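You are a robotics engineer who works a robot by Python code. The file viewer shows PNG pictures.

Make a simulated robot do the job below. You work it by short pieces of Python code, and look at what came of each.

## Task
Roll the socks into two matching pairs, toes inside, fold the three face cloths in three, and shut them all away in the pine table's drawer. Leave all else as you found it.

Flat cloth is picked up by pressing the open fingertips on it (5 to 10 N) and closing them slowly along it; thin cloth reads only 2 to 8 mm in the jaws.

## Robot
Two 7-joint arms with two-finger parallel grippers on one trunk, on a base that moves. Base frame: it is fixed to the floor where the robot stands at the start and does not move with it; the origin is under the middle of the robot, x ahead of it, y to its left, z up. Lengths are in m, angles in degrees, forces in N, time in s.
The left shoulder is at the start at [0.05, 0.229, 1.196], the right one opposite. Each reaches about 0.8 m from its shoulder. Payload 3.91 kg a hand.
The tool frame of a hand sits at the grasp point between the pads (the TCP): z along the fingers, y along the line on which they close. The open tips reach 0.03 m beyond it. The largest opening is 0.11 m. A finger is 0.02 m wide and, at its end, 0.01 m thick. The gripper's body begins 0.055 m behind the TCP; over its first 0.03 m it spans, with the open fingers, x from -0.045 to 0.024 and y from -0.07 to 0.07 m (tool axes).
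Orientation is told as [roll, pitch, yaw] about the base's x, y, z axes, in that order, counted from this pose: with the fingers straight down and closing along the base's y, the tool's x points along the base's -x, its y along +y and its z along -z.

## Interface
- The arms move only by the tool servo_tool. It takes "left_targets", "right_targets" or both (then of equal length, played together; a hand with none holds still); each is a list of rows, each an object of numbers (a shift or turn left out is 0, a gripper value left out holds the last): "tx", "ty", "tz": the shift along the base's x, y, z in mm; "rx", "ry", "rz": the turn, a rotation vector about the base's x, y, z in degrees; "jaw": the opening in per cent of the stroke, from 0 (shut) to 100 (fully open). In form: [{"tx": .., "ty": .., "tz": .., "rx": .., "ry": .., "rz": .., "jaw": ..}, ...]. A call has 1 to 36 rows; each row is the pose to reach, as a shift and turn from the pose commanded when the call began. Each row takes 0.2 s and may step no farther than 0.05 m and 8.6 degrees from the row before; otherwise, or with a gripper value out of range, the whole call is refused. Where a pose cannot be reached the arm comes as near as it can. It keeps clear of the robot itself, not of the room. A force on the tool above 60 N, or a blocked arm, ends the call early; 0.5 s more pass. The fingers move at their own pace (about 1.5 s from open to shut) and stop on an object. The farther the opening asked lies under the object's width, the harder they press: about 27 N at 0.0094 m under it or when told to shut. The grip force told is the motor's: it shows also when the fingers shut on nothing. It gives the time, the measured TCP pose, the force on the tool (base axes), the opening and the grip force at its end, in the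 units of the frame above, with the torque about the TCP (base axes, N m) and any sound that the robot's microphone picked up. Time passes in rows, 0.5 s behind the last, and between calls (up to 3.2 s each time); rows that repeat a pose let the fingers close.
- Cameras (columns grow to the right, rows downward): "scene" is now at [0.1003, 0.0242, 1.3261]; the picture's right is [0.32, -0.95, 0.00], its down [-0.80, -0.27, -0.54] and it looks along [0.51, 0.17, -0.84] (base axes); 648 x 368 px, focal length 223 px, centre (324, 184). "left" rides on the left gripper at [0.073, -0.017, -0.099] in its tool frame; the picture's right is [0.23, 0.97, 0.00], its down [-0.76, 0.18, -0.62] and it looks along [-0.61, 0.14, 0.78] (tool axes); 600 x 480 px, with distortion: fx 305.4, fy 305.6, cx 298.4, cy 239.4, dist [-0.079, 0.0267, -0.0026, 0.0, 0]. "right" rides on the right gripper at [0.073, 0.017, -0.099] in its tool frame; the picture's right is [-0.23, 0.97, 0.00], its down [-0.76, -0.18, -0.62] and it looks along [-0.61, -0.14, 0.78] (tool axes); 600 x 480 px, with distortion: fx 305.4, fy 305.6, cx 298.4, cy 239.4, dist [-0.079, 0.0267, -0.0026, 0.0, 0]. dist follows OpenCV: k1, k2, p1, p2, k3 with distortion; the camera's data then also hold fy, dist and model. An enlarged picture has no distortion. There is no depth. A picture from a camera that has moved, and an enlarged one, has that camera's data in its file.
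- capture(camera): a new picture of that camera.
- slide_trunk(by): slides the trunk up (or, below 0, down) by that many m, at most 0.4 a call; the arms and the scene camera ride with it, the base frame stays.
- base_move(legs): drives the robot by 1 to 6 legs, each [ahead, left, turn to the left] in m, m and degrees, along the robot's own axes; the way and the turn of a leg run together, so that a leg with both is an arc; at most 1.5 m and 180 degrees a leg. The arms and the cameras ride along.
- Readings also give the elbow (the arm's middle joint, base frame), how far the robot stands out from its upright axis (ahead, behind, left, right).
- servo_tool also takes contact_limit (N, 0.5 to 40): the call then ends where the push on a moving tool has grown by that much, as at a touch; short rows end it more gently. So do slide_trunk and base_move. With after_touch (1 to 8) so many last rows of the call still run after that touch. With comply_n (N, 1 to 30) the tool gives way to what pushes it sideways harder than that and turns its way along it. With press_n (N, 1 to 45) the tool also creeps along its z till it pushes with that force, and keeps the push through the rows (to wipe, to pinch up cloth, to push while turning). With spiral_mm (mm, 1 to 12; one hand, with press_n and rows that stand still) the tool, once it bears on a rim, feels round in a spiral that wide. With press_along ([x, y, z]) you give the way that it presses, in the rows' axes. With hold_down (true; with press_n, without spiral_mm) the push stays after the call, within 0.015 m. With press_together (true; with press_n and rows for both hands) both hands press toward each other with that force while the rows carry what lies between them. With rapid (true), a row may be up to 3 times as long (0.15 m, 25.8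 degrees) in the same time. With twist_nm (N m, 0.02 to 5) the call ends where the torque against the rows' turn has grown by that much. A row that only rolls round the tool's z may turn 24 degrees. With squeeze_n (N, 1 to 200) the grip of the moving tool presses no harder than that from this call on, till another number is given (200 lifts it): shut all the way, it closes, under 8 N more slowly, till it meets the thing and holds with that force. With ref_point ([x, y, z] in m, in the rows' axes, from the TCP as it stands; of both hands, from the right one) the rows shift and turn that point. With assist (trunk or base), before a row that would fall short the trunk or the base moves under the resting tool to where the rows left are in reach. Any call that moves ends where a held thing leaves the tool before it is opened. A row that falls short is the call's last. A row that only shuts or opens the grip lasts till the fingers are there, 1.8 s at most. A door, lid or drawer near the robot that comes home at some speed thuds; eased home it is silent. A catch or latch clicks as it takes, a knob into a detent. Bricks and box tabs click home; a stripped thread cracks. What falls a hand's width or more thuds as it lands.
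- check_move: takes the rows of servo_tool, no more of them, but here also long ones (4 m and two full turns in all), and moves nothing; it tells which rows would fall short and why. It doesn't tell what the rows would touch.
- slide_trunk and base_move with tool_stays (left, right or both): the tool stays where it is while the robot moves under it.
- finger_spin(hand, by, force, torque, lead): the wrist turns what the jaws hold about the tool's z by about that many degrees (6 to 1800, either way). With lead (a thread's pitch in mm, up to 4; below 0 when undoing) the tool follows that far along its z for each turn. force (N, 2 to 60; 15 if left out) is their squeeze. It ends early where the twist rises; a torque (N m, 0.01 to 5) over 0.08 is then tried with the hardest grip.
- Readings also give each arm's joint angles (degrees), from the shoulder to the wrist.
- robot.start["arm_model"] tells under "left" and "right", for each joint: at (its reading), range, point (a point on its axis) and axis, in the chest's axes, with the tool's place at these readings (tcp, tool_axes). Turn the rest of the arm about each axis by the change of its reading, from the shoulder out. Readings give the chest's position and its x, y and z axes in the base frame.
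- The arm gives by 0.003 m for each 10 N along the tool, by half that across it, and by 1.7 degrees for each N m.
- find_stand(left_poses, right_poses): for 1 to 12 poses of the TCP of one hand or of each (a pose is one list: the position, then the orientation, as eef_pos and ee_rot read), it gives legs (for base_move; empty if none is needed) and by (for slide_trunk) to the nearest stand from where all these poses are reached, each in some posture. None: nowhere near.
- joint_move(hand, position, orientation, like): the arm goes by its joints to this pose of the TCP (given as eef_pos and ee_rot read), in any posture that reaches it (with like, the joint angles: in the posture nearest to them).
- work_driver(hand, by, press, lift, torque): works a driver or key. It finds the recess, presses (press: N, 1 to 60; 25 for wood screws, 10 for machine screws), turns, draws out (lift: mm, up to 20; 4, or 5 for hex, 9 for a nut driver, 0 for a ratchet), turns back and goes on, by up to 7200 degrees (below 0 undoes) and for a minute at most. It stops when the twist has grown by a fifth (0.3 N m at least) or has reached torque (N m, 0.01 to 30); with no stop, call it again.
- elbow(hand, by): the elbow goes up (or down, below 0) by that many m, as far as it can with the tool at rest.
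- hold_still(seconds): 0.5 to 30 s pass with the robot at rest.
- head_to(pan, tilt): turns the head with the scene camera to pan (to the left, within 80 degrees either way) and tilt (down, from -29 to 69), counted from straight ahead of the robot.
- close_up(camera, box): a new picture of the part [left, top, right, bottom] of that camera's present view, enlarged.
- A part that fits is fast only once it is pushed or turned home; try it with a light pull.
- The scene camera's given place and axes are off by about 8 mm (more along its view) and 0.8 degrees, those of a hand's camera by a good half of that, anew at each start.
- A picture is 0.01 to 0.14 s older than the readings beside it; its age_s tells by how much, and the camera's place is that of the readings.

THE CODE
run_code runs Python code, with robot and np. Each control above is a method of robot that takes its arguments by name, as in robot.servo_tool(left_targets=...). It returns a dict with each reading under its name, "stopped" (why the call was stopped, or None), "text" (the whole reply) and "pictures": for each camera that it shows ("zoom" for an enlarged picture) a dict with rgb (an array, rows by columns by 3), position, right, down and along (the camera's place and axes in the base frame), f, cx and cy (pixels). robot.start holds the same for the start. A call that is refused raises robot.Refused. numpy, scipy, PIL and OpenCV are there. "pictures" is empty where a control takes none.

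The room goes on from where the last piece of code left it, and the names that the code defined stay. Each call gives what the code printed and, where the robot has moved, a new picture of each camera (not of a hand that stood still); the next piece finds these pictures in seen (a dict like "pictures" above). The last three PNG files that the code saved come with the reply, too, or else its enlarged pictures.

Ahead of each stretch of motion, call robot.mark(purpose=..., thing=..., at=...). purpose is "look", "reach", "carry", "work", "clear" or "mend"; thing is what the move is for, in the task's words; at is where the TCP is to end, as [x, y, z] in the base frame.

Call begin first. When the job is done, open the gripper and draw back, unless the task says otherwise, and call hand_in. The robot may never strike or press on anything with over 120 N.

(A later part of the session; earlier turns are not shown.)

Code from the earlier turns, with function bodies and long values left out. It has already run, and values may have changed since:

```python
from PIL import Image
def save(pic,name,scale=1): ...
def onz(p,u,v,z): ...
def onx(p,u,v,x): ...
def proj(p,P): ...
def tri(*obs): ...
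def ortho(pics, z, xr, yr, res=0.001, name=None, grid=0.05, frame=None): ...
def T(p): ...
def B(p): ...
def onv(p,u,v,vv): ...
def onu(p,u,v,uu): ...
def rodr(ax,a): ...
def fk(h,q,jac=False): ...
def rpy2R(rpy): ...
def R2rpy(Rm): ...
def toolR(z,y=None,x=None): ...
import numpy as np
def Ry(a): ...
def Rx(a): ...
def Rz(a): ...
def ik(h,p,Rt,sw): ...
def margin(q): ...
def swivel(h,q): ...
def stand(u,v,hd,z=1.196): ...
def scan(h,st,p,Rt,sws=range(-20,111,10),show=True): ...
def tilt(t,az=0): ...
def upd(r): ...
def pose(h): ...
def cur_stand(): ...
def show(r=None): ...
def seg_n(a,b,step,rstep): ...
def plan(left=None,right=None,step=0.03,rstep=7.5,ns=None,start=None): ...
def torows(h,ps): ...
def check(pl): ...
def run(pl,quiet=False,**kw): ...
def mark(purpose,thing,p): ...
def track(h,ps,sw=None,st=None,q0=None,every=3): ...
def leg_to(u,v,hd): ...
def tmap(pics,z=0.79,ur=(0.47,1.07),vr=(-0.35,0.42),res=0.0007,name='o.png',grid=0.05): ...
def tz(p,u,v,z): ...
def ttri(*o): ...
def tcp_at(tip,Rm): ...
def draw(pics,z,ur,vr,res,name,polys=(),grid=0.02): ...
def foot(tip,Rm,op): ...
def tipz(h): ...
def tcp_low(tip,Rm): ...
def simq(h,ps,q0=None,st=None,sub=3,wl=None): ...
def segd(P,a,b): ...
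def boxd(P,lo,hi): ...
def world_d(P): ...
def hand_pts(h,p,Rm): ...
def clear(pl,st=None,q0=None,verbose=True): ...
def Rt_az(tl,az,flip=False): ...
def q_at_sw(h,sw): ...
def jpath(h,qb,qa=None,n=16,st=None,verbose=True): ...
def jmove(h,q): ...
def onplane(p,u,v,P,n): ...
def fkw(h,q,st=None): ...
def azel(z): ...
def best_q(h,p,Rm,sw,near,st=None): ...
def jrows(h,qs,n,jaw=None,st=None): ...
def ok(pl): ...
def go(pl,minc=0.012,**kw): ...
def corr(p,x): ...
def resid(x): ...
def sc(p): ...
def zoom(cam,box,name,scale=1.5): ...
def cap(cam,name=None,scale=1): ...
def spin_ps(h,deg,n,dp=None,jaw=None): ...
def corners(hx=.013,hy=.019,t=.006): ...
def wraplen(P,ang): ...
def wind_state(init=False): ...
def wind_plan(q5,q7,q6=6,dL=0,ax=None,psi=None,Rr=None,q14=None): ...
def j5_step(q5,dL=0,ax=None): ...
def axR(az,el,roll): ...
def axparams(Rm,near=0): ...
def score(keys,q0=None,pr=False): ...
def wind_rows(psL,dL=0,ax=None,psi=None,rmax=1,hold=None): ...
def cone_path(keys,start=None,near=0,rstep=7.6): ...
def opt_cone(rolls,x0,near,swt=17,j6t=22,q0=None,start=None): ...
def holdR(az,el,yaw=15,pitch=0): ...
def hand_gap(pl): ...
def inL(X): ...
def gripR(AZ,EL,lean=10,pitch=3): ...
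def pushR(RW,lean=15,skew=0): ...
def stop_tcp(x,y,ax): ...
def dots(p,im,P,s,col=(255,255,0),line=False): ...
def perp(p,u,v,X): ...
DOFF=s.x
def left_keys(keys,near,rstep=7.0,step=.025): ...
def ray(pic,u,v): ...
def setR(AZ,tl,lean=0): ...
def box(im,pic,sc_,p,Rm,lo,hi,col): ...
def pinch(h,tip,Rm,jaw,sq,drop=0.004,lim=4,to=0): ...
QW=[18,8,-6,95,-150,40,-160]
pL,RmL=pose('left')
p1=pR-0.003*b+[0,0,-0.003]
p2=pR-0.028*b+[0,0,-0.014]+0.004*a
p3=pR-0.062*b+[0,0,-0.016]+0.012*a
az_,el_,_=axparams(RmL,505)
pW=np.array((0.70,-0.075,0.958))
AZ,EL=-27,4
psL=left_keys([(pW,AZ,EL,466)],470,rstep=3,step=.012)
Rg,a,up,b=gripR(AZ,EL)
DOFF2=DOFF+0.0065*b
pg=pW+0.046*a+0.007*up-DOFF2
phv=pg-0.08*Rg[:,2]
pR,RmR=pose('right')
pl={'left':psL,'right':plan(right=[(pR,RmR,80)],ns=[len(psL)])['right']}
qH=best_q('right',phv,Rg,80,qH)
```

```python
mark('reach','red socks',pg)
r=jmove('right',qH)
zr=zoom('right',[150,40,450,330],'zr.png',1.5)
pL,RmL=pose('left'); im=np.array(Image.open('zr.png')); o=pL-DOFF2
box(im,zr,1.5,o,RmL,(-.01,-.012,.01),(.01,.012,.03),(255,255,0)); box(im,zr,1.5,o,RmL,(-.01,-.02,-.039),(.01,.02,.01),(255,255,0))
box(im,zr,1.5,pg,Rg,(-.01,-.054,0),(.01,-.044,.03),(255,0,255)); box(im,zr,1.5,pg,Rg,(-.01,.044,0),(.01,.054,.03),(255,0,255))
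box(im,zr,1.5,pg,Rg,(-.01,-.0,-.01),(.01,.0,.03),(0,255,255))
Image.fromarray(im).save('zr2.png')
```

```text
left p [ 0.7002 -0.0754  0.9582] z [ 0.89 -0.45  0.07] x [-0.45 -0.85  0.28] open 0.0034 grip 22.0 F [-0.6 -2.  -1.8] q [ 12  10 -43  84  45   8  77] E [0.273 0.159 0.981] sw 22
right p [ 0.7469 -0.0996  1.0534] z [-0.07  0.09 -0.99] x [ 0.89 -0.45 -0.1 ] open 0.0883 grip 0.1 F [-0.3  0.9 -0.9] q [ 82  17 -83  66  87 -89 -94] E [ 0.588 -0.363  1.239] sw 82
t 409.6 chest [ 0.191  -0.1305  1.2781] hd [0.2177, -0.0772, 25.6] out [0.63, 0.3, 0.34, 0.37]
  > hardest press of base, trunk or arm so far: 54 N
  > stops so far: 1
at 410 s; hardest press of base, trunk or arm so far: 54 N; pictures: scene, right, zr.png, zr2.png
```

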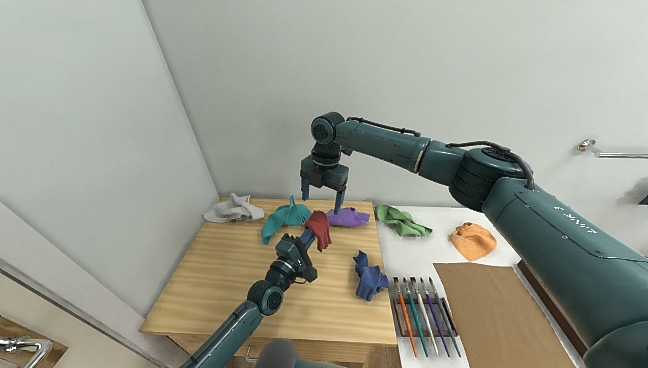

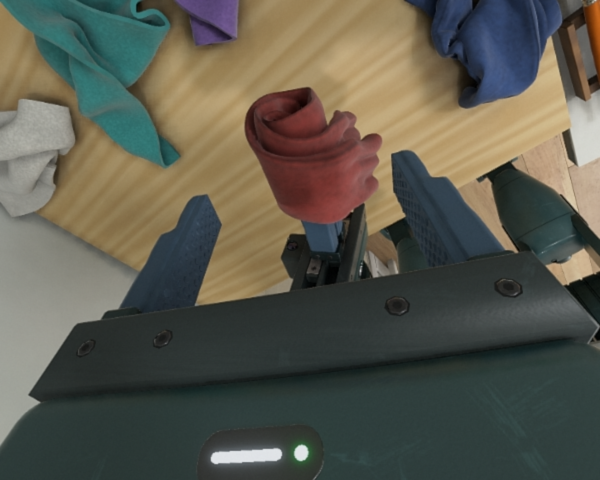

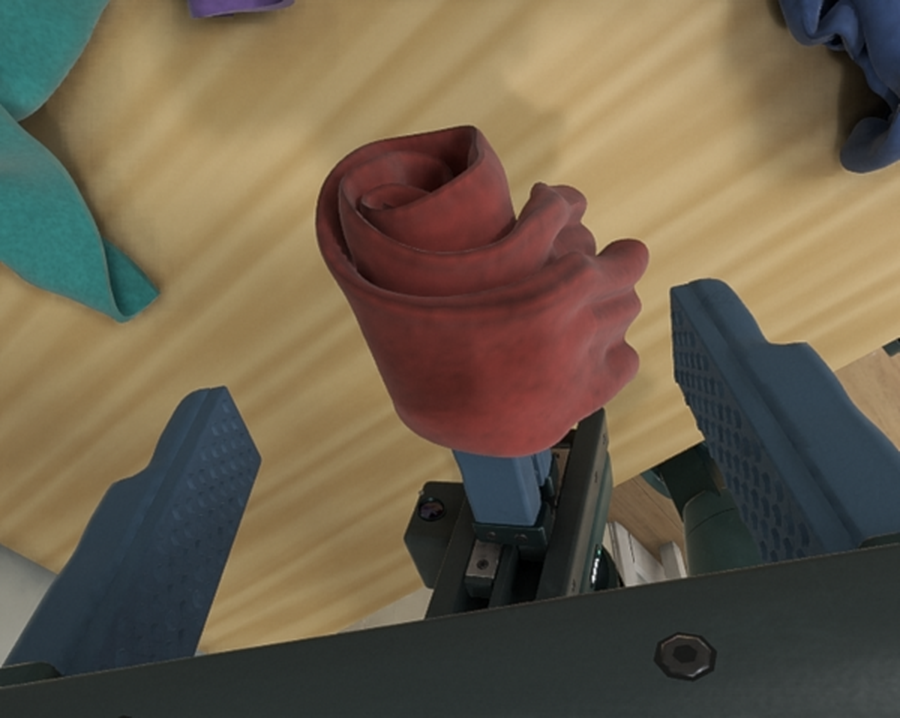

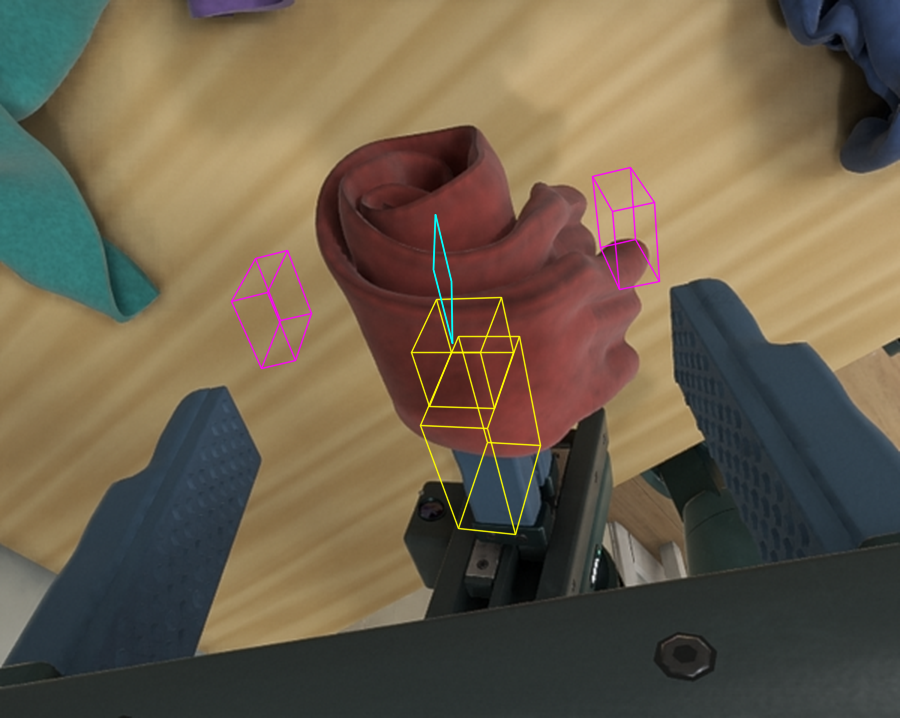

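```python
pg2=pg-0.003*b+0.001*a
pl=plan(right=[(pg2-0.03*Rg[:,2],Rg,80),(pg2,Rg,78),(pg2,Rg,0),(pg2,Rg,0)],ns=[3,3,6,4])
r=go(pl,squeeze_n=10)
zr=zoom('right',[150,20,450,330],'zr.png',1.5)
```

```text
right clear (0.191, 'cam', 'back', 0) margin 28 err 0.000 end q [ 75  15 -86  63  83 -81 -96] E [ 0.58 -0.36  1.2 ]
16 rows; every row is in reach
left p [ 0.6988 -0.0754  0.958 ] z [ 0.89 -0.45  0.07] x [-0.46 -0.85  0.27] open 0.0034 grip 22.8 F [-4.3 -2.5 -1. ] q [ 12  11 -44  85  45   8  77] E [0.272 0.161 0.981] sw 23
right p [ 0.7428 -0.0943  0.9738] z [-0.07  0.09 -0.99] x [ 0.89 -0.44 -0.1 ] open 0.0236 grip 7.4 F [ 3.4  1.2 -1.2] q [ 74  14 -85  62  82 -82 -97] E [ 0.58  -0.353  1.198] sw 81
t 417.8 chest [ 0.1911 -0.1304  1.2781] hd [0.2177, -0.0772, 25.6] out [0.63, 0.3, 0.34, 0.35]
  > left_mean force: [-1.55, -2.8, -1.52]
  > right_mean force: [1.03, 1.26, -1.04]
  > right joints allow a turn about the tool's z of: [270.0, -70.0]
  > hardest press of base, trunk or arm so far: 54 N
  > stops so far: 1
at 418 s; hardest press of base, trunk or arm so far: 54 N; pictures: scene, right, zr.png
```

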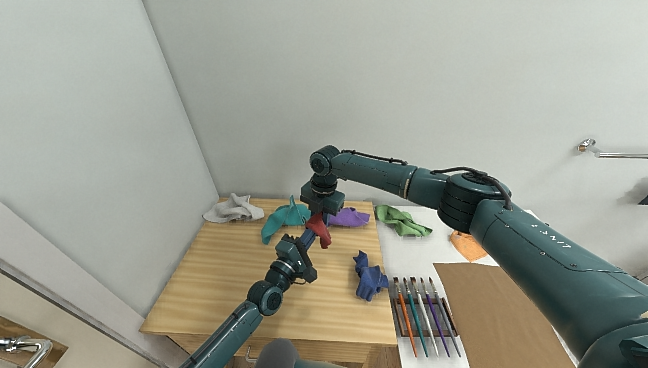

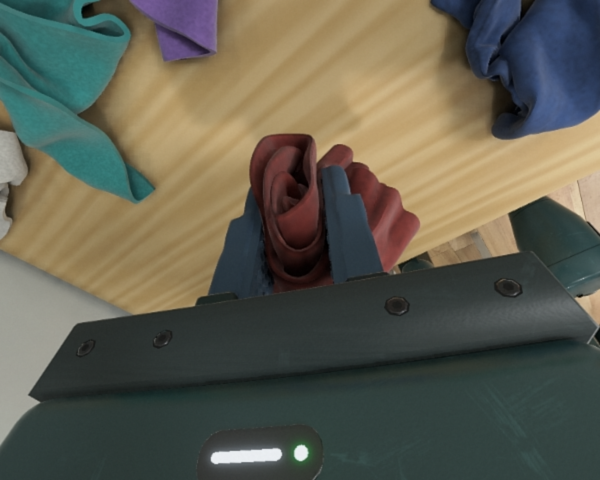

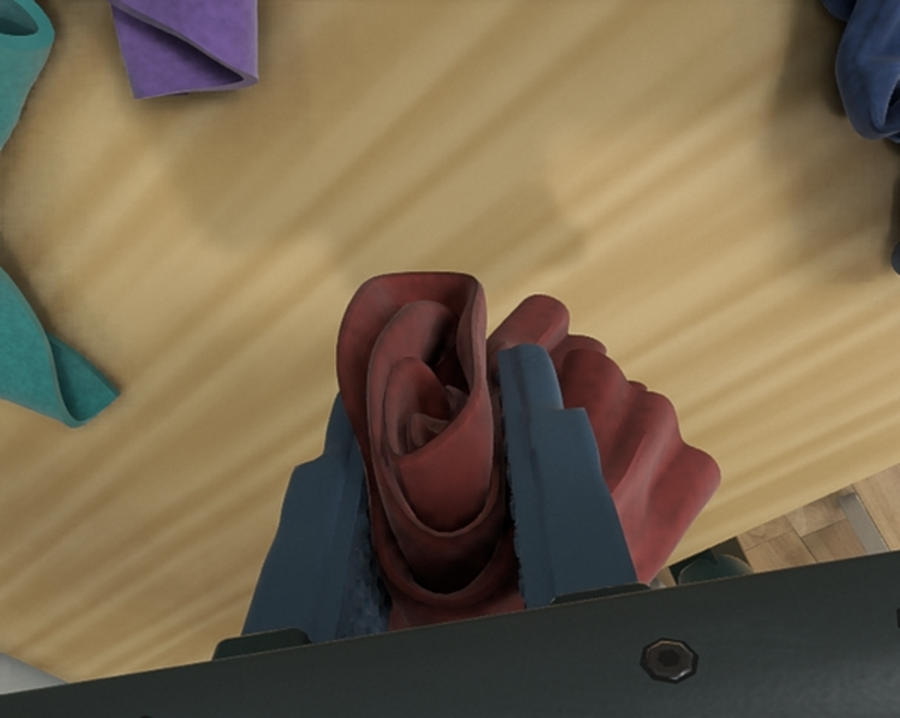

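```python
pL1,RL1=pose('left'); pL1=pW.copy()
pl=plan(left=[(pL1-0.002*a,RL1,7),(pL1-0.006*a,RL1,7),(pL1-0.006*a,RL1,7),(pL1-0.018*a,axR(AZ,EL,455),7),(pL1-0.034*a,axR(AZ,EL,445),7),(pL1-0.065*a,axR(AZ,EL,430),7)],right=[(pg2,Rg,0)]*6,ns=[3,2,5,4,4,3])
mark('clear','red socks',pL1-0.065*a)
r=go(pl)
za=zoom('scene',[275,190,365,270],'za.png',1.5); zl=zoom('left',[130,20,480,320],'zl.png',1.5)
```

```text
left clear (0.071, 'body', 'table', 9) margin 34 err 0.001 end q [  1  16 -39  96  28   8  56] E [0.21 0.18 0.98]
  right clear (0.194, 'cam', 'back', 0) margin 33 err 0.000 end q [ 74  15 -85  63  82 -82 -96] E [ 0.58 -0.36  1.2 ]
21 rows; every row is in reach
left p [ 0.6435 -0.0451  0.9536] z [ 0.89 -0.45  0.07] x [-0.4  -0.85 -0.35] open 0.0079 grip 0.1 F [-0.7 -2.  -1.8] q [  2  16 -39  96  28   8  55] E [0.211 0.18  0.977] sw 21
right p [ 0.7398 -0.0945  0.9735] z [-0.07  0.09 -0.99] x [ 0.89 -0.44 -0.11] open 0.0161 grip 8.0 F [-0.   0.7 -0.9] q [ 75  15 -86  63  83 -81 -96] E [ 0.581 -0.355  1.2  ] sw 82
t 422.9 chest [ 0.1912 -0.1302  1.2776] hd [0.2177, -0.0772, 25.6] out [0.63, 0.3, 0.37, 0.35]
  > left joints allow a turn about the tool's z of: [200.0, -150.0]
  > right joints allow a turn about the tool's z of: [270.0, -70.0]
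  > hardest press of base, trunk or arm so far: 54 N
  > stops so far: 1
at 423 s; hardest press of base, trunk or arm so far: 54 N; pictures: scene, right, left, za.png, zl.png
```

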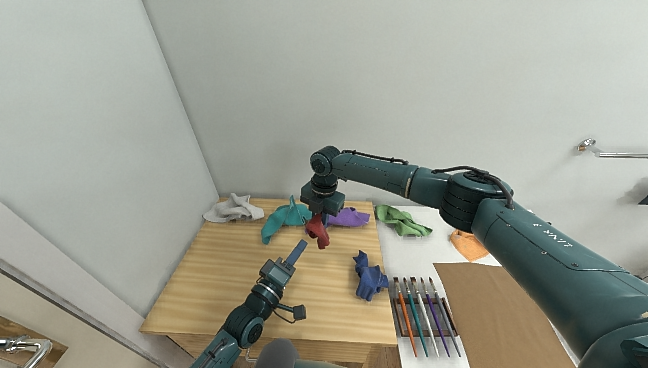

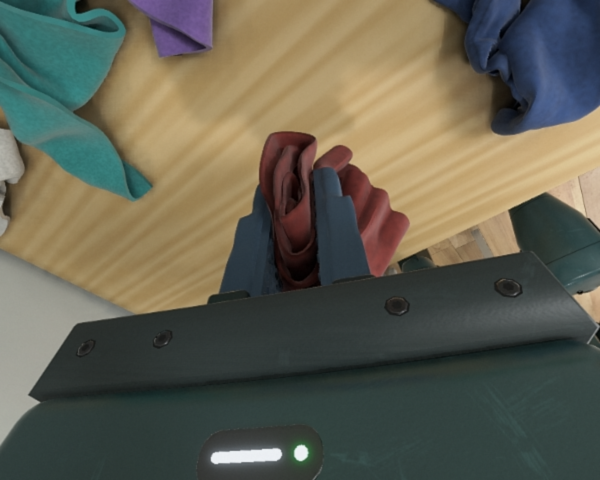

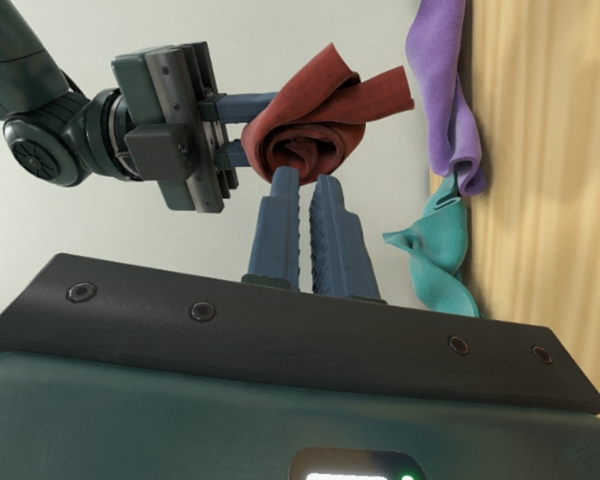

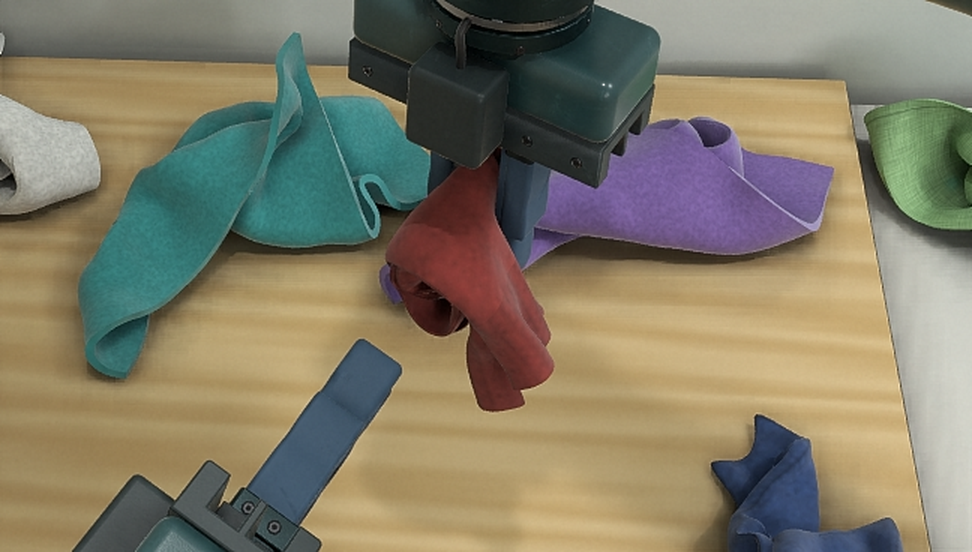

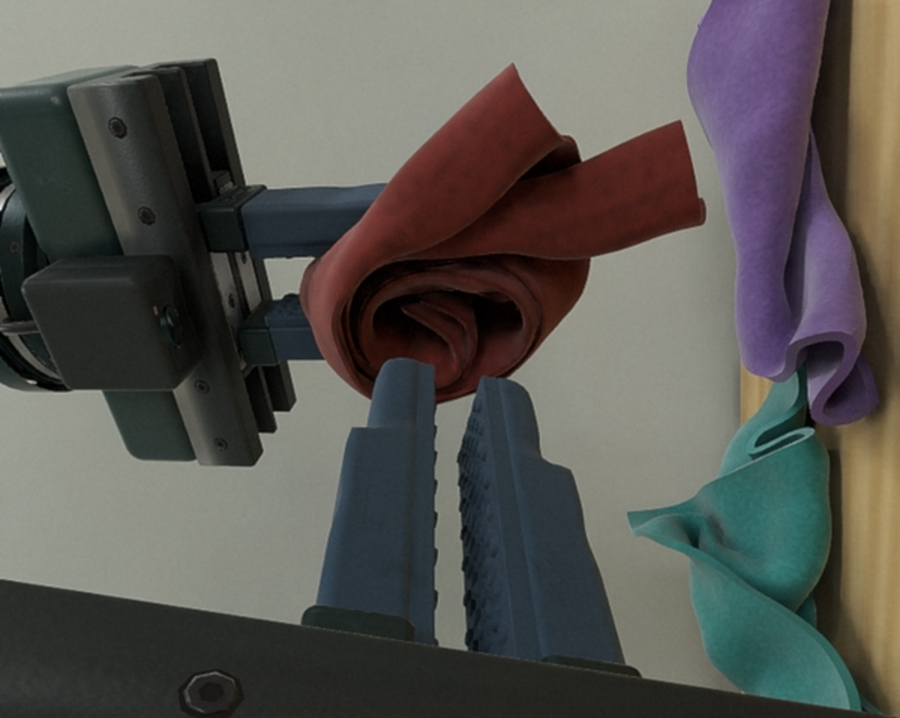

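```python
jpath('left',QW)
R1=setR(-18,25); R2=setR(-8,55); print(np.round(R2,2))
plS=plan(right=[((0.70,-0.16,0.965),R1,0),((0.575,-0.14,0.915),R2,0),((0.564,-0.155,0.882),R2,0),((0.562,-0.225,0.848),R2,0)],step=.02)
w,res=clear(plS); print([round(swivel('right',o[0])) for o in res['right'][::3]])
```

```text
[ 0.64 -0.05  0.95] z [ 0.89 -0.45  0.07] x [-0.4  -0.85 -0.35]
   [ 0.67 -0.02  1.02] z [ 0.85 -0.46  0.26] x [ 0.31  0.05 -0.95]
   [ 0.69 -0.01  1.05] z [ 0.79 -0.54  0.3 ] x [0.56 0.83 0.05]
   [0.71 0.01 1.06] z [ 0.78 -0.6   0.16] x [-0.05  0.2   0.98]
   [0.74 0.06 1.04] z [ 0.86 -0.5  -0.07] x [-0.44 -0.81  0.38]
   [0.77 0.15 1.03] z [ 0.95 -0.17 -0.27] x [-0.32 -0.58 -0.75]
left clear (0.073, 'body', 'table', 0)
[[ 0.99 -0.08  0.11]
 [-0.14 -0.57  0.81]
 [-0.   -0.82 -0.57]]
  right clear (0.022, 'body', 'table', 16) margin 2 err 0.001 end q [  19   59  -65  102  113  -22 -170] E [ 0.39 -0.59  1.11]
[82, 83, 84, 86, 91, 94]
at 423 s; hardest press of base, trunk or arm so far: 54 N; pictures: none, as the robot has not moved
```

```python
pL,RmL=pose('left')
for AZs in (-25,-35,-45):
    R1=setR(-30,22); R2=setR(AZs,55); nb=-np.array([-np.sin(np.radians(AZs)),np.cos(np.radians(AZs)),0]); pe=np.array([0.568,-0.228,0.848])
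    plS=plan(right=[((0.70,-0.17,0.965),R1,0),(pe-0.075*nb+[0.005,0,0.06],R2,0),(pe-0.062*nb+[0,0,0.032],R2,0),(pe,R2,0)],step=.02)
    w,res=clear(plS); hand_gap({'left':[(pL,RmL)]*len(plS['right']),'right':plS['right']})
```

```text
right clear (0.022, 'body', 'table', 16) margin 31 err 0.001 end q [ 22  61 -75 108  22  -4 -69] E [ 0.39 -0.59  1.12]
hand gap 0.063 12
  right clear (0.022, 'body', 'white', 16) margin 29 err 0.001 end q [  8  58 -61 111  -5 -13 -44] E [ 0.36 -0.59  1.1 ]
hand gap 0.07 12
  right clear (0.022, 'body', 'table', 15) margin 28 err 0.001 end q [  6  56 -62 114 -24 -24 -23] E [ 0.35 -0.59  1.09]
hand gap 0.075 10
at 423 s; hardest press of base, trunk or arm so far: 54 N; pictures: none, as the robot has not moved
```

```python
AZs=-30; R1=setR(-30,22); R2=setR(AZs,55); nb=-np.array([-np.sin(np.radians(AZs)),np.cos(np.radians(AZs)),0]); pe=np.array([0.562,-0.228,0.848])
plS=plan(right=[((0.70,-0.17,0.965),R1,0),(pe-0.078*nb+[0.005,0,0.06],R2,0),(pe-0.064*nb+[0,0,0.030],R2,0),(pe,R2,0)],step=.018)
mark('carry','red socks',pe)
r=go(plS)
za=zoom('scene',[310,255,400,345],'za.png',1.5); zl=zoom('left',[200,60,600,360],'zl.png',1.5); zr=zoom('right',[150,20,480,330],'zr.png',1.5)
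```

```text
right clear (0.022, 'body', 'white', 17) margin 29 err 0.001 end q [ 12  60 -65 111   5  -9 -54] E [ 0.37 -0.59  1.11]
18 rows; every row is in reach
left p [ 0.6436 -0.045   0.9536] z [ 0.89 -0.45  0.07] x [-0.4  -0.85 -0.34] open 0.0079 grip 0.0 F [-0.8 -2.  -1.5] q [  2  16 -39  96  28   8  55] E [0.211 0.181 0.976] sw 21
right p [ 0.5619 -0.2286  0.848 ] z [ 0.41  0.71 -0.58] x [ 0.87 -0.5  -0.  ] open 0.0153 grip 7.7 F [-0.6  1.8 -1. ] q [ 12  60 -66 111   4  -9 -54] E [ 0.369 -0.594  1.111] sw 90
t 427.8 chest [ 0.1911 -0.1305  1.2767] hd [0.2177, -0.0772, 25.6] out [0.5, 0.3, 0.37, 0.56]
  > right joints allow a turn about the tool's z of: [330.0, -210.0]
  > hardest press of base, trunk or arm so far: 54 N
  > stops so far: 1
at 428 s; hardest press of base, trunk or arm so far: 54 N; pictures: scene, right, za.png, zl.png, zr.png
```

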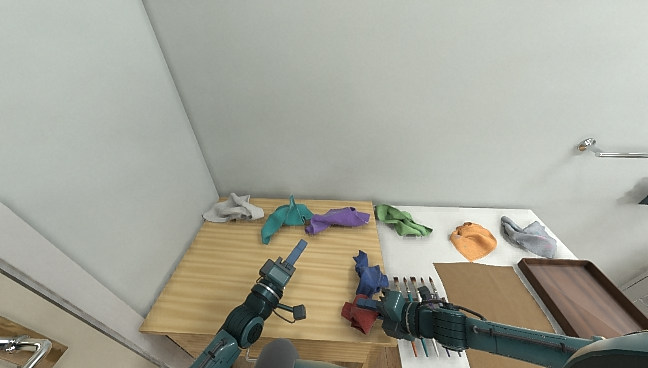

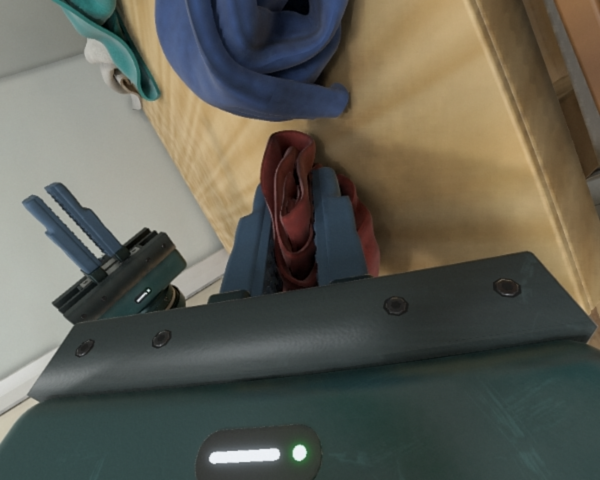

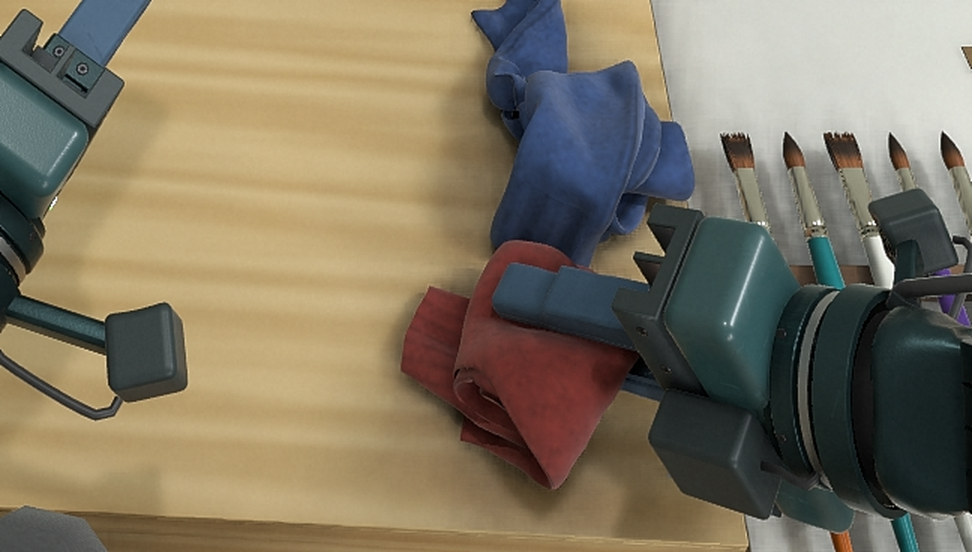

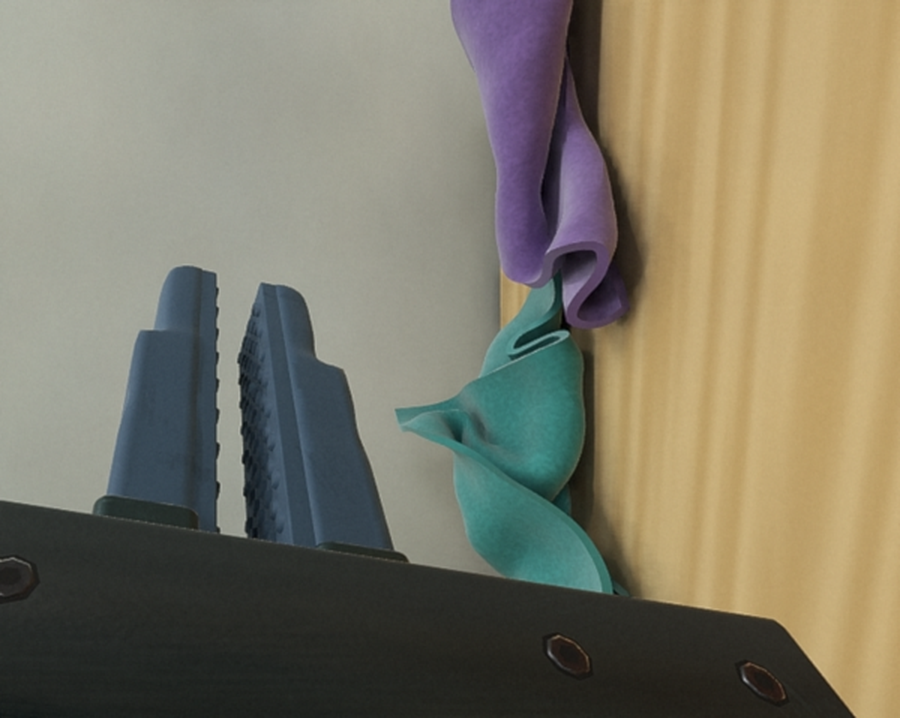

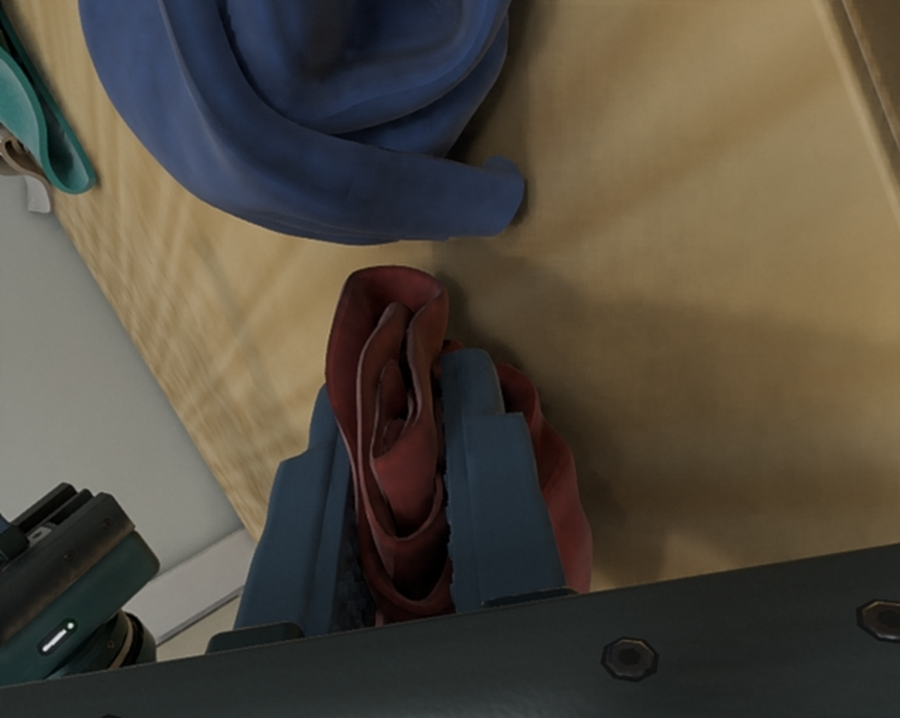

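```python
pl=plan(right=[(pe+[0,0,0.001],R2,38),(pe+0.03*nb+[0,0,0.006],R2,42),(pe+0.062*nb+[0,0,0.025],R2,45),(pe+0.07*nb+[0.03,0,0.11],setR(-30,40),55)],ns=[5,4,3,4])
mark('clear','red socks',pe+0.07*nb+[0.03,0,0.11])
r=go(pl); robot.hold_still(seconds=0.8)
za=zoom('scene',[320,240,410,345],'za.png',1.8)
```

```text
right clear (0.022, 'body', 'white', 0) margin 11 err 0.001 end q [ 37  82 -77 133  46 -28 -76] E [ 0.37 -0.64  1.23]
16 rows; every row is in reach
left p [ 0.6435 -0.0452  0.9536] z [ 0.89 -0.45  0.07] x [-0.4  -0.85 -0.34] open 0.0079 grip 0.1 F [-0.7 -1.8 -1.6] q [  2  16 -39  96  28   8  55] E [0.211 0.18  0.976] sw 21
right p [ 0.5568 -0.2883  0.9585] z [ 0.32  0.56 -0.77] x [ 0.87 -0.5   0.  ] open 0.0607 grip 0.0 F [-0.9  1.1 -1.5] q [ 39  82 -79 133  46 -28 -75] E [ 0.375 -0.639  1.23 ] sw 102
t 436.8 chest [ 0.191  -0.1306  1.2767] hd [0.2177, -0.0772, 25.6] out [0.49, 0.3, 0.37, 0.6]
  > right joints allow a turn about the tool's z of: [310.0, -100.0]
  > hardest press of base, trunk or arm so far: 54 N
  > stops so far: 1
at 438 s; hardest press of base, trunk or arm so far: 54 N; pictures: scene, right, za.png
```

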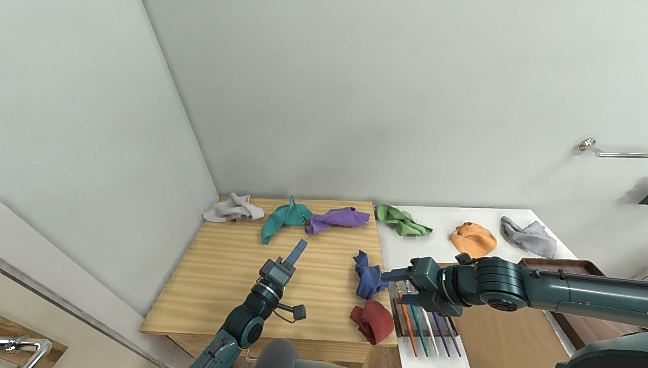

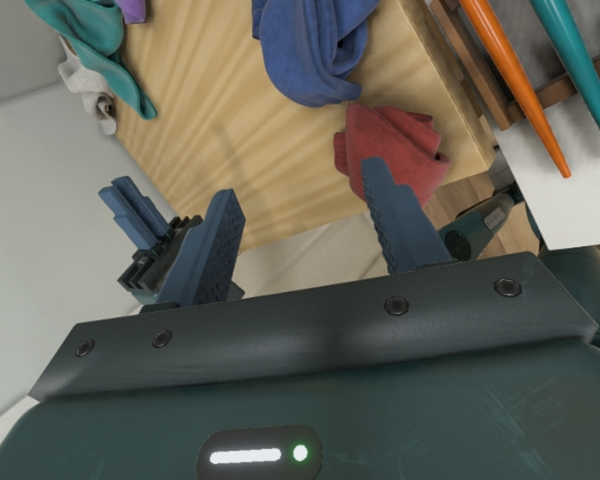

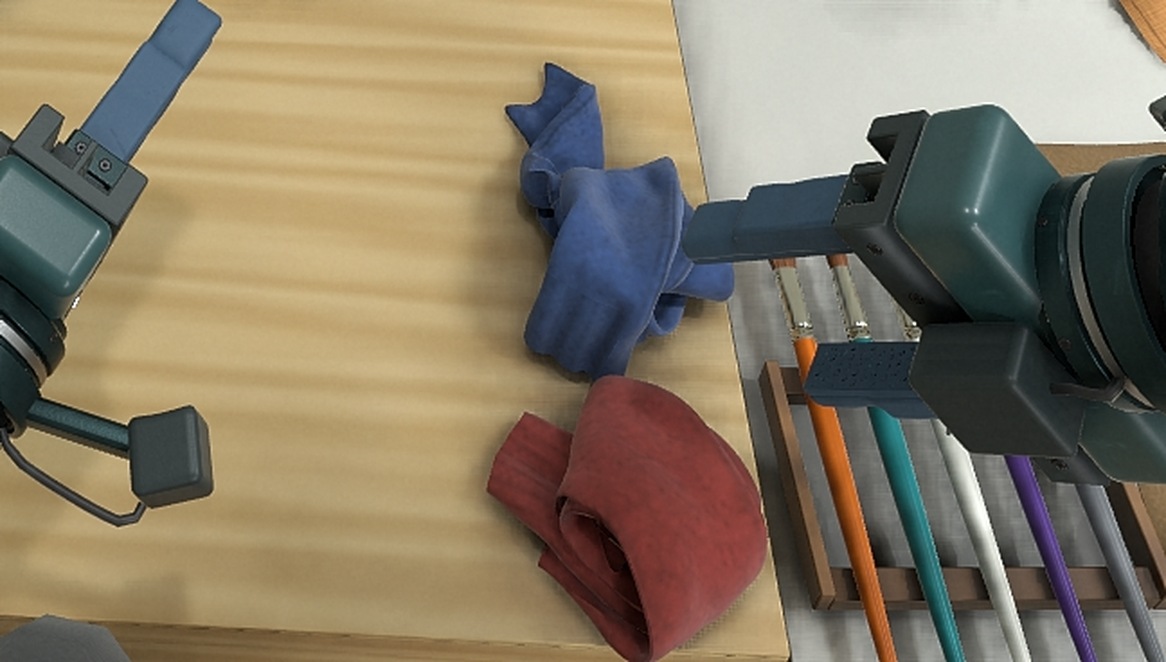

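```python
mark('clear','red socks',(0.77,0.15,1.03))
r=jmove('left',QW)
zb=zoom('scene',[335,240,405,310],'zb.png',1.6); tmap([zb],0.808,(0.55,0.80),(-0.32,-0.15),0.0003,'o.png',0.02)
zr=zoom('right',[220,0,500,240],'zr.png',1.5)
```

```text
left p [0.7699 0.1497 1.0326] z [ 0.95 -0.17 -0.28] x [-0.32 -0.58 -0.75] open 0.0079 grip 0.1 F [-0.5 -1.8 -0.8] q [  18   11   -9   95 -150   38 -156] E [0.304 0.178 0.994] sw 15
right p [ 0.5571 -0.2881  0.9583] z [ 0.32  0.56 -0.76] x [ 0.87 -0.5   0.  ] open 0.0607 grip 0.0 F [-0.6  0.9 -1.1] q [ 39  82 -79 133  46 -28 -75] E [ 0.376 -0.639  1.23 ] sw 102
t 442.5 chest [ 0.1911 -0.1304  1.2775] hd [0.2177, -0.0772, 25.6] out [0.65, 0.3, 0.34, 0.6]
  > hardest press of base, trunk or arm so far: 54 N
  > stops so far: 1
at 442 s; hardest press of base, trunk or arm so far: 54 N; pictures: scene, left, zb.png, o.png, zr.png
```

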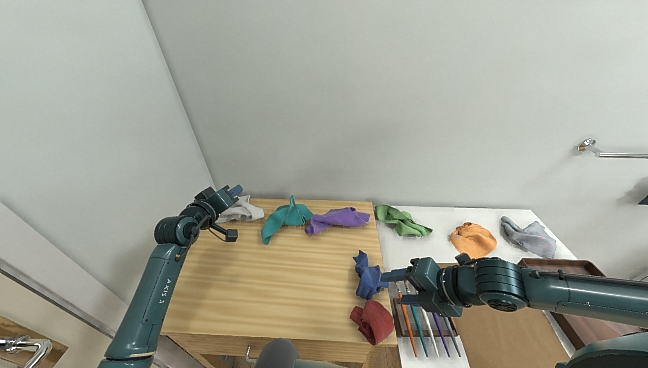

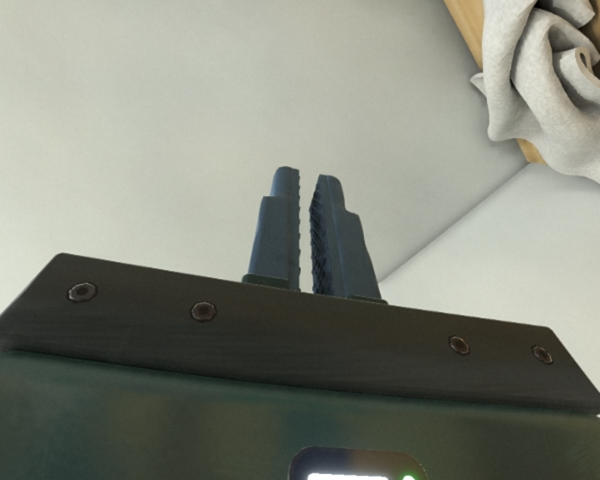

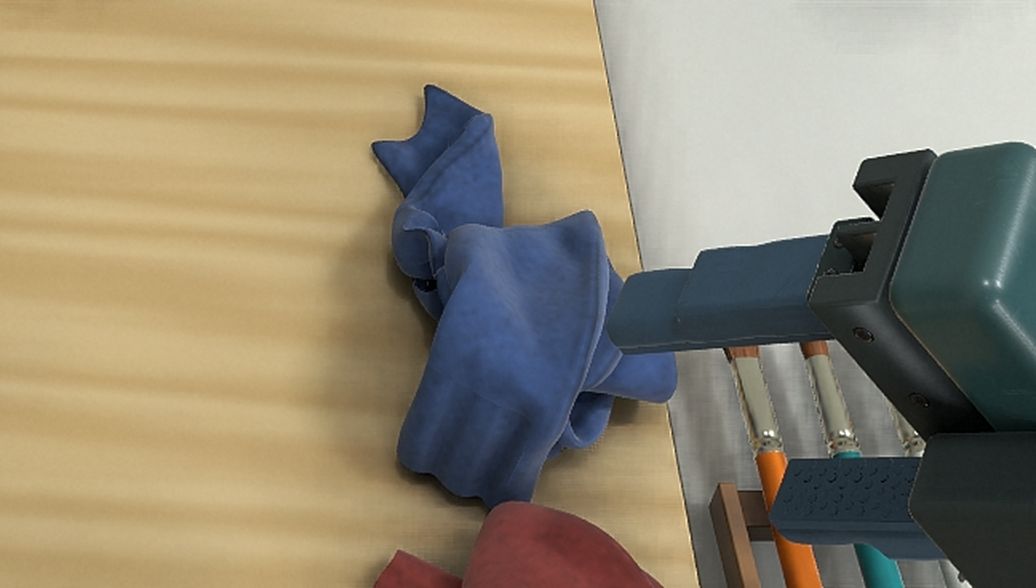

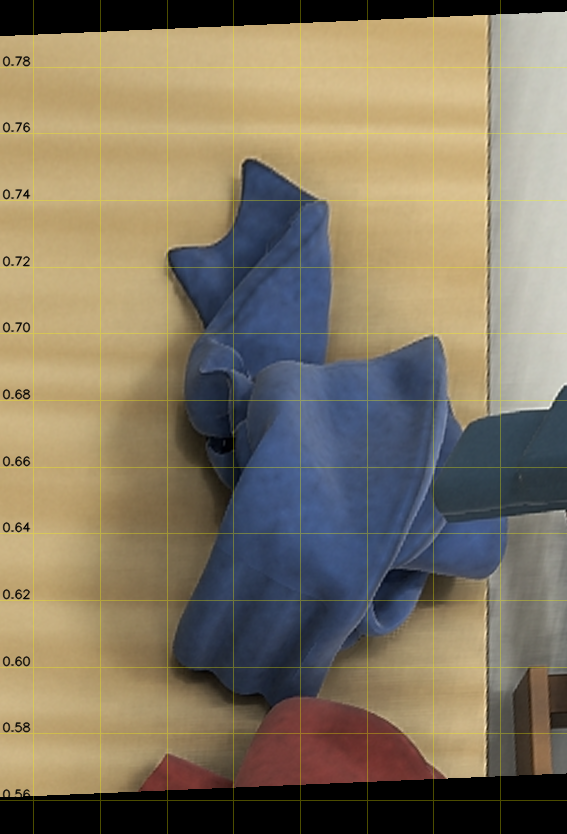

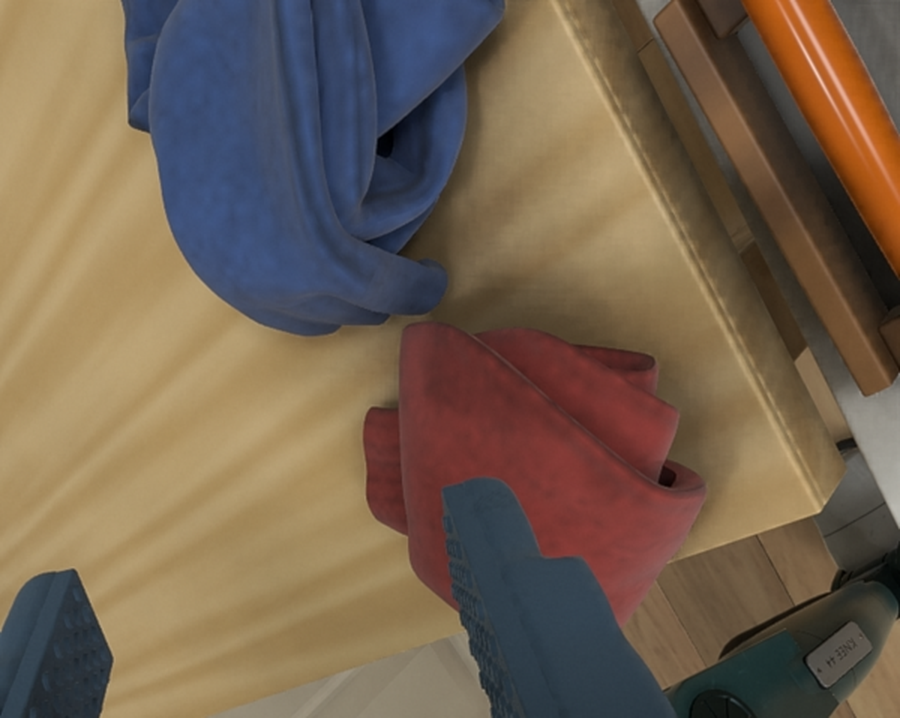

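```python
Rp=Rt_az(18,18,True); tp=np.array([0.724,-0.224,0.804])
pl=plan(right=[(tcp_low(tp+[-0.01,-0.01,0.075],Rp),Rp,66)]); 
mark('mend','blue socks',tcp_low(tp,Rp))
r=go(pl,quiet=True)
if r:
    r=pinch('right',tp,Rp,66,14)
    p,_=pose('right')
    pl=plan(right=[(p+[0.008,0.015,0.025],Rp,0),((0.745,-0.13,0.93),Rt_az(35,15,True)),((0.70,0.0,1.03),Rt_az(50,15,True)),((0.69,0.03,1.15),Rt_az(65,15,True))],step=.022); clear(pl)
```

```text
right clear (0.148, 'body', 'white', 5) margin 14 err 0.001 end q [  62   45  -87  100   52  -65 -126] E [ 0.52 -0.51  1.17]
8 rows; every row is in reach
touch True 0.8037
left p [0.7699 0.1499 1.0324] z [ 0.95 -0.17 -0.28] x [-0.32 -0.58 -0.75] open 0.0079 grip 0.0 F [-0.4 -1.8 -0.9] q [  18   11   -9   95 -150   38 -156] E [0.304 0.178 0.994] sw 15
right p [ 0.7151 -0.2272  0.8365] z [ 0.29  0.1  -0.95] x [0.91 0.29 0.31] open 0.0046 grip 13.8 F [-0.5  1.1 -0.7] q [  55   38  -88   87   48  -57 -128] E [ 0.518 -0.484  1.132] sw 86
t 451.9 chest [ 0.1911 -0.1304  1.2776] hd [0.2177, -0.0772, 25.6] out [0.65, 0.3, 0.34, 0.47]
  > left_mean force: [0.0, -1.88, -0.89]
  > right_mean force: [-0.81, 0.91, -0.75]
  > right joints allow a turn about the tool's z of: [330.0, -70.0]
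  > hardest press of base, trunk or arm so far: 54 N
  > stops so far: 1
  right clear (0.086, 'body', 'table', 0) margin 23 err 0.001 end q [ 74   6 -83 102  10 -92 -98] E [ 0.58 -0.31  1.19]
at 452 s; hardest press of base, trunk or arm so far: 54 N; pictures: scene, right
```

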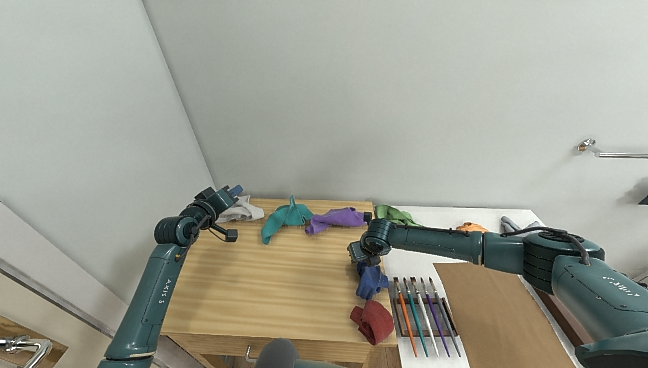

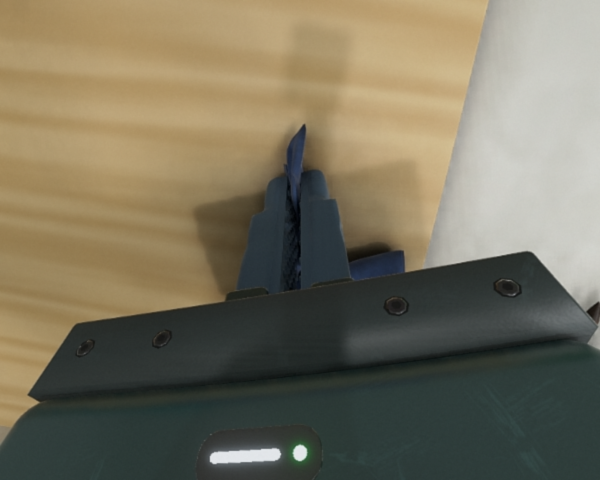

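```python
pl=plan(right=[(p+[0.010,0.018,0.02],Rp,0),((0.74,-0.11,0.875),Rt_az(25,15,True)),((0.715,0.02,0.90),Rt_az(30,15,True)),((0.69,-0.02,1.0),Rt_az(45,20,True)),((0.69,-0.04,1.14),Rt_az(62,25,True))],step=.022)
hand_gap({'left':[pose('left')]*len(pl['right']),'right':pl['right']})
mark('mend','blue socks',(0.69,-0.04,1.14))
r=go(pl)
za=zoom('scene',[230,130,400,320],'za.png',2)
```

```text
hand gap 0.012 14
  right clear (0.084, 'body', 'table', 0) margin 25 err 0.001 end q [  75   25  -84  117   17  -80 -102] E [ 0.58 -0.41  1.2 ]
27 rows; every row is in reach
left p [0.7698 0.15   1.0323] z [ 0.95 -0.17 -0.28] x [-0.32 -0.58 -0.75] open 0.0079 grip 0.1 F [-0.4 -1.9 -1.1] q [  18   11   -9   95 -150   38 -156] E [0.304 0.178 0.994] sw 15
right p [ 0.6897 -0.0403  1.1396] z [ 0.8   0.37 -0.47] x [0.42 0.2  0.88] open 0.0046 grip 13.8 F [-1.   1.6 -1.5] q [  74   25  -83  117   16  -81 -102] E [ 0.574 -0.407  1.199] sw 78
t 457.8 chest [ 0.1911 -0.1303  1.2775] hd [0.2177, -0.0772, 25.6] out [0.65, 0.3, 0.34, 0.4]
  > right joints allow a turn about the tool's z of: [180.0, -140.0]
  > hardest press of base, trunk or arm so far: 54 N
  > stops so far: 1
at 458 s; hardest press of base, trunk or arm so far: 54 N; pictures: scene, right, za.png
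```

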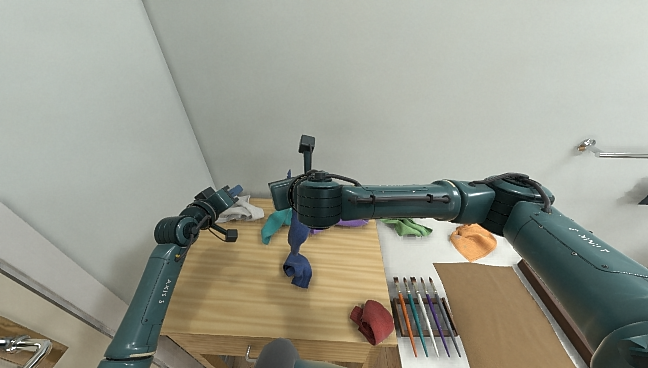

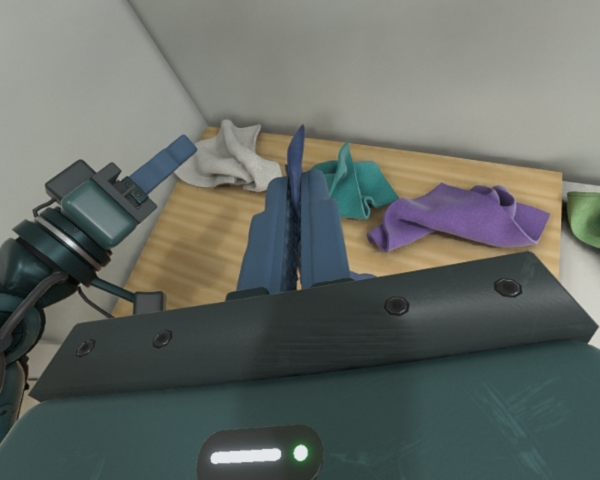

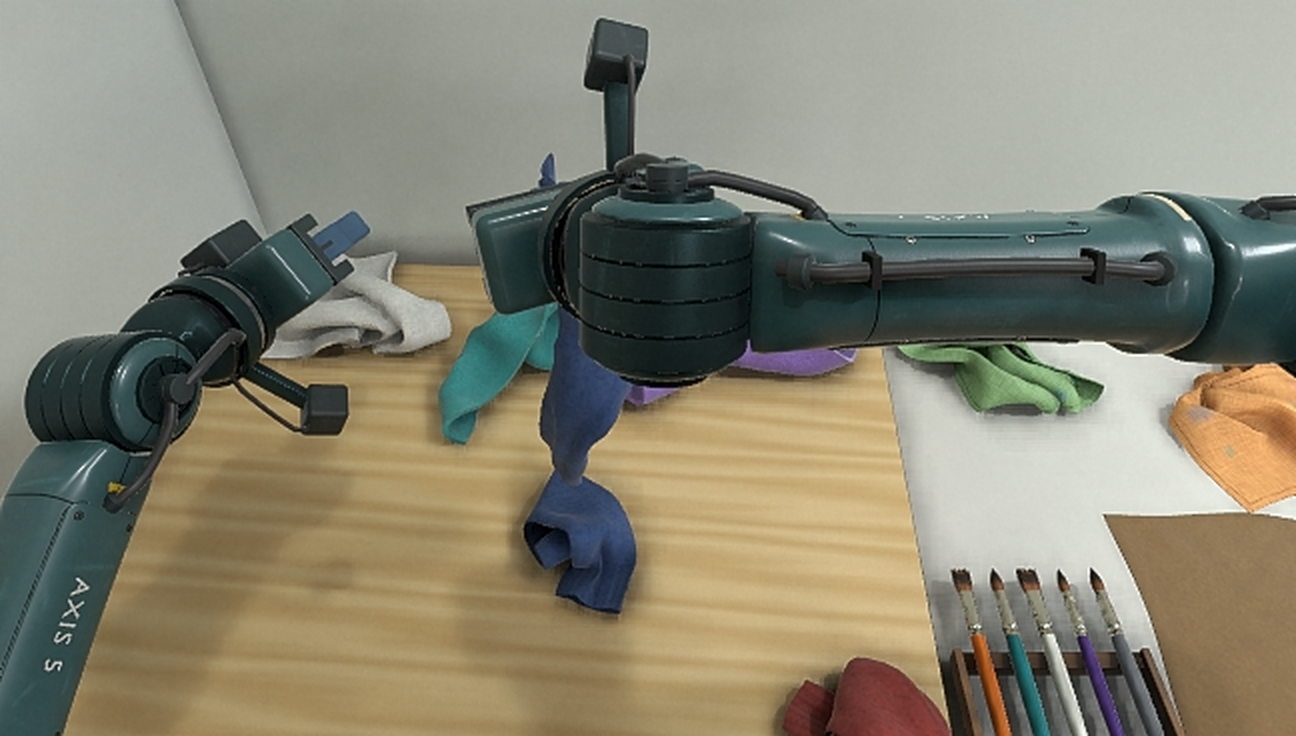

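```python
za=zoom('scene',[260,205,340,295],'za.png',2)
```

```text
at 460 s; hardest press of base, trunk or arm so far: 54 N; pictures: za.png
```

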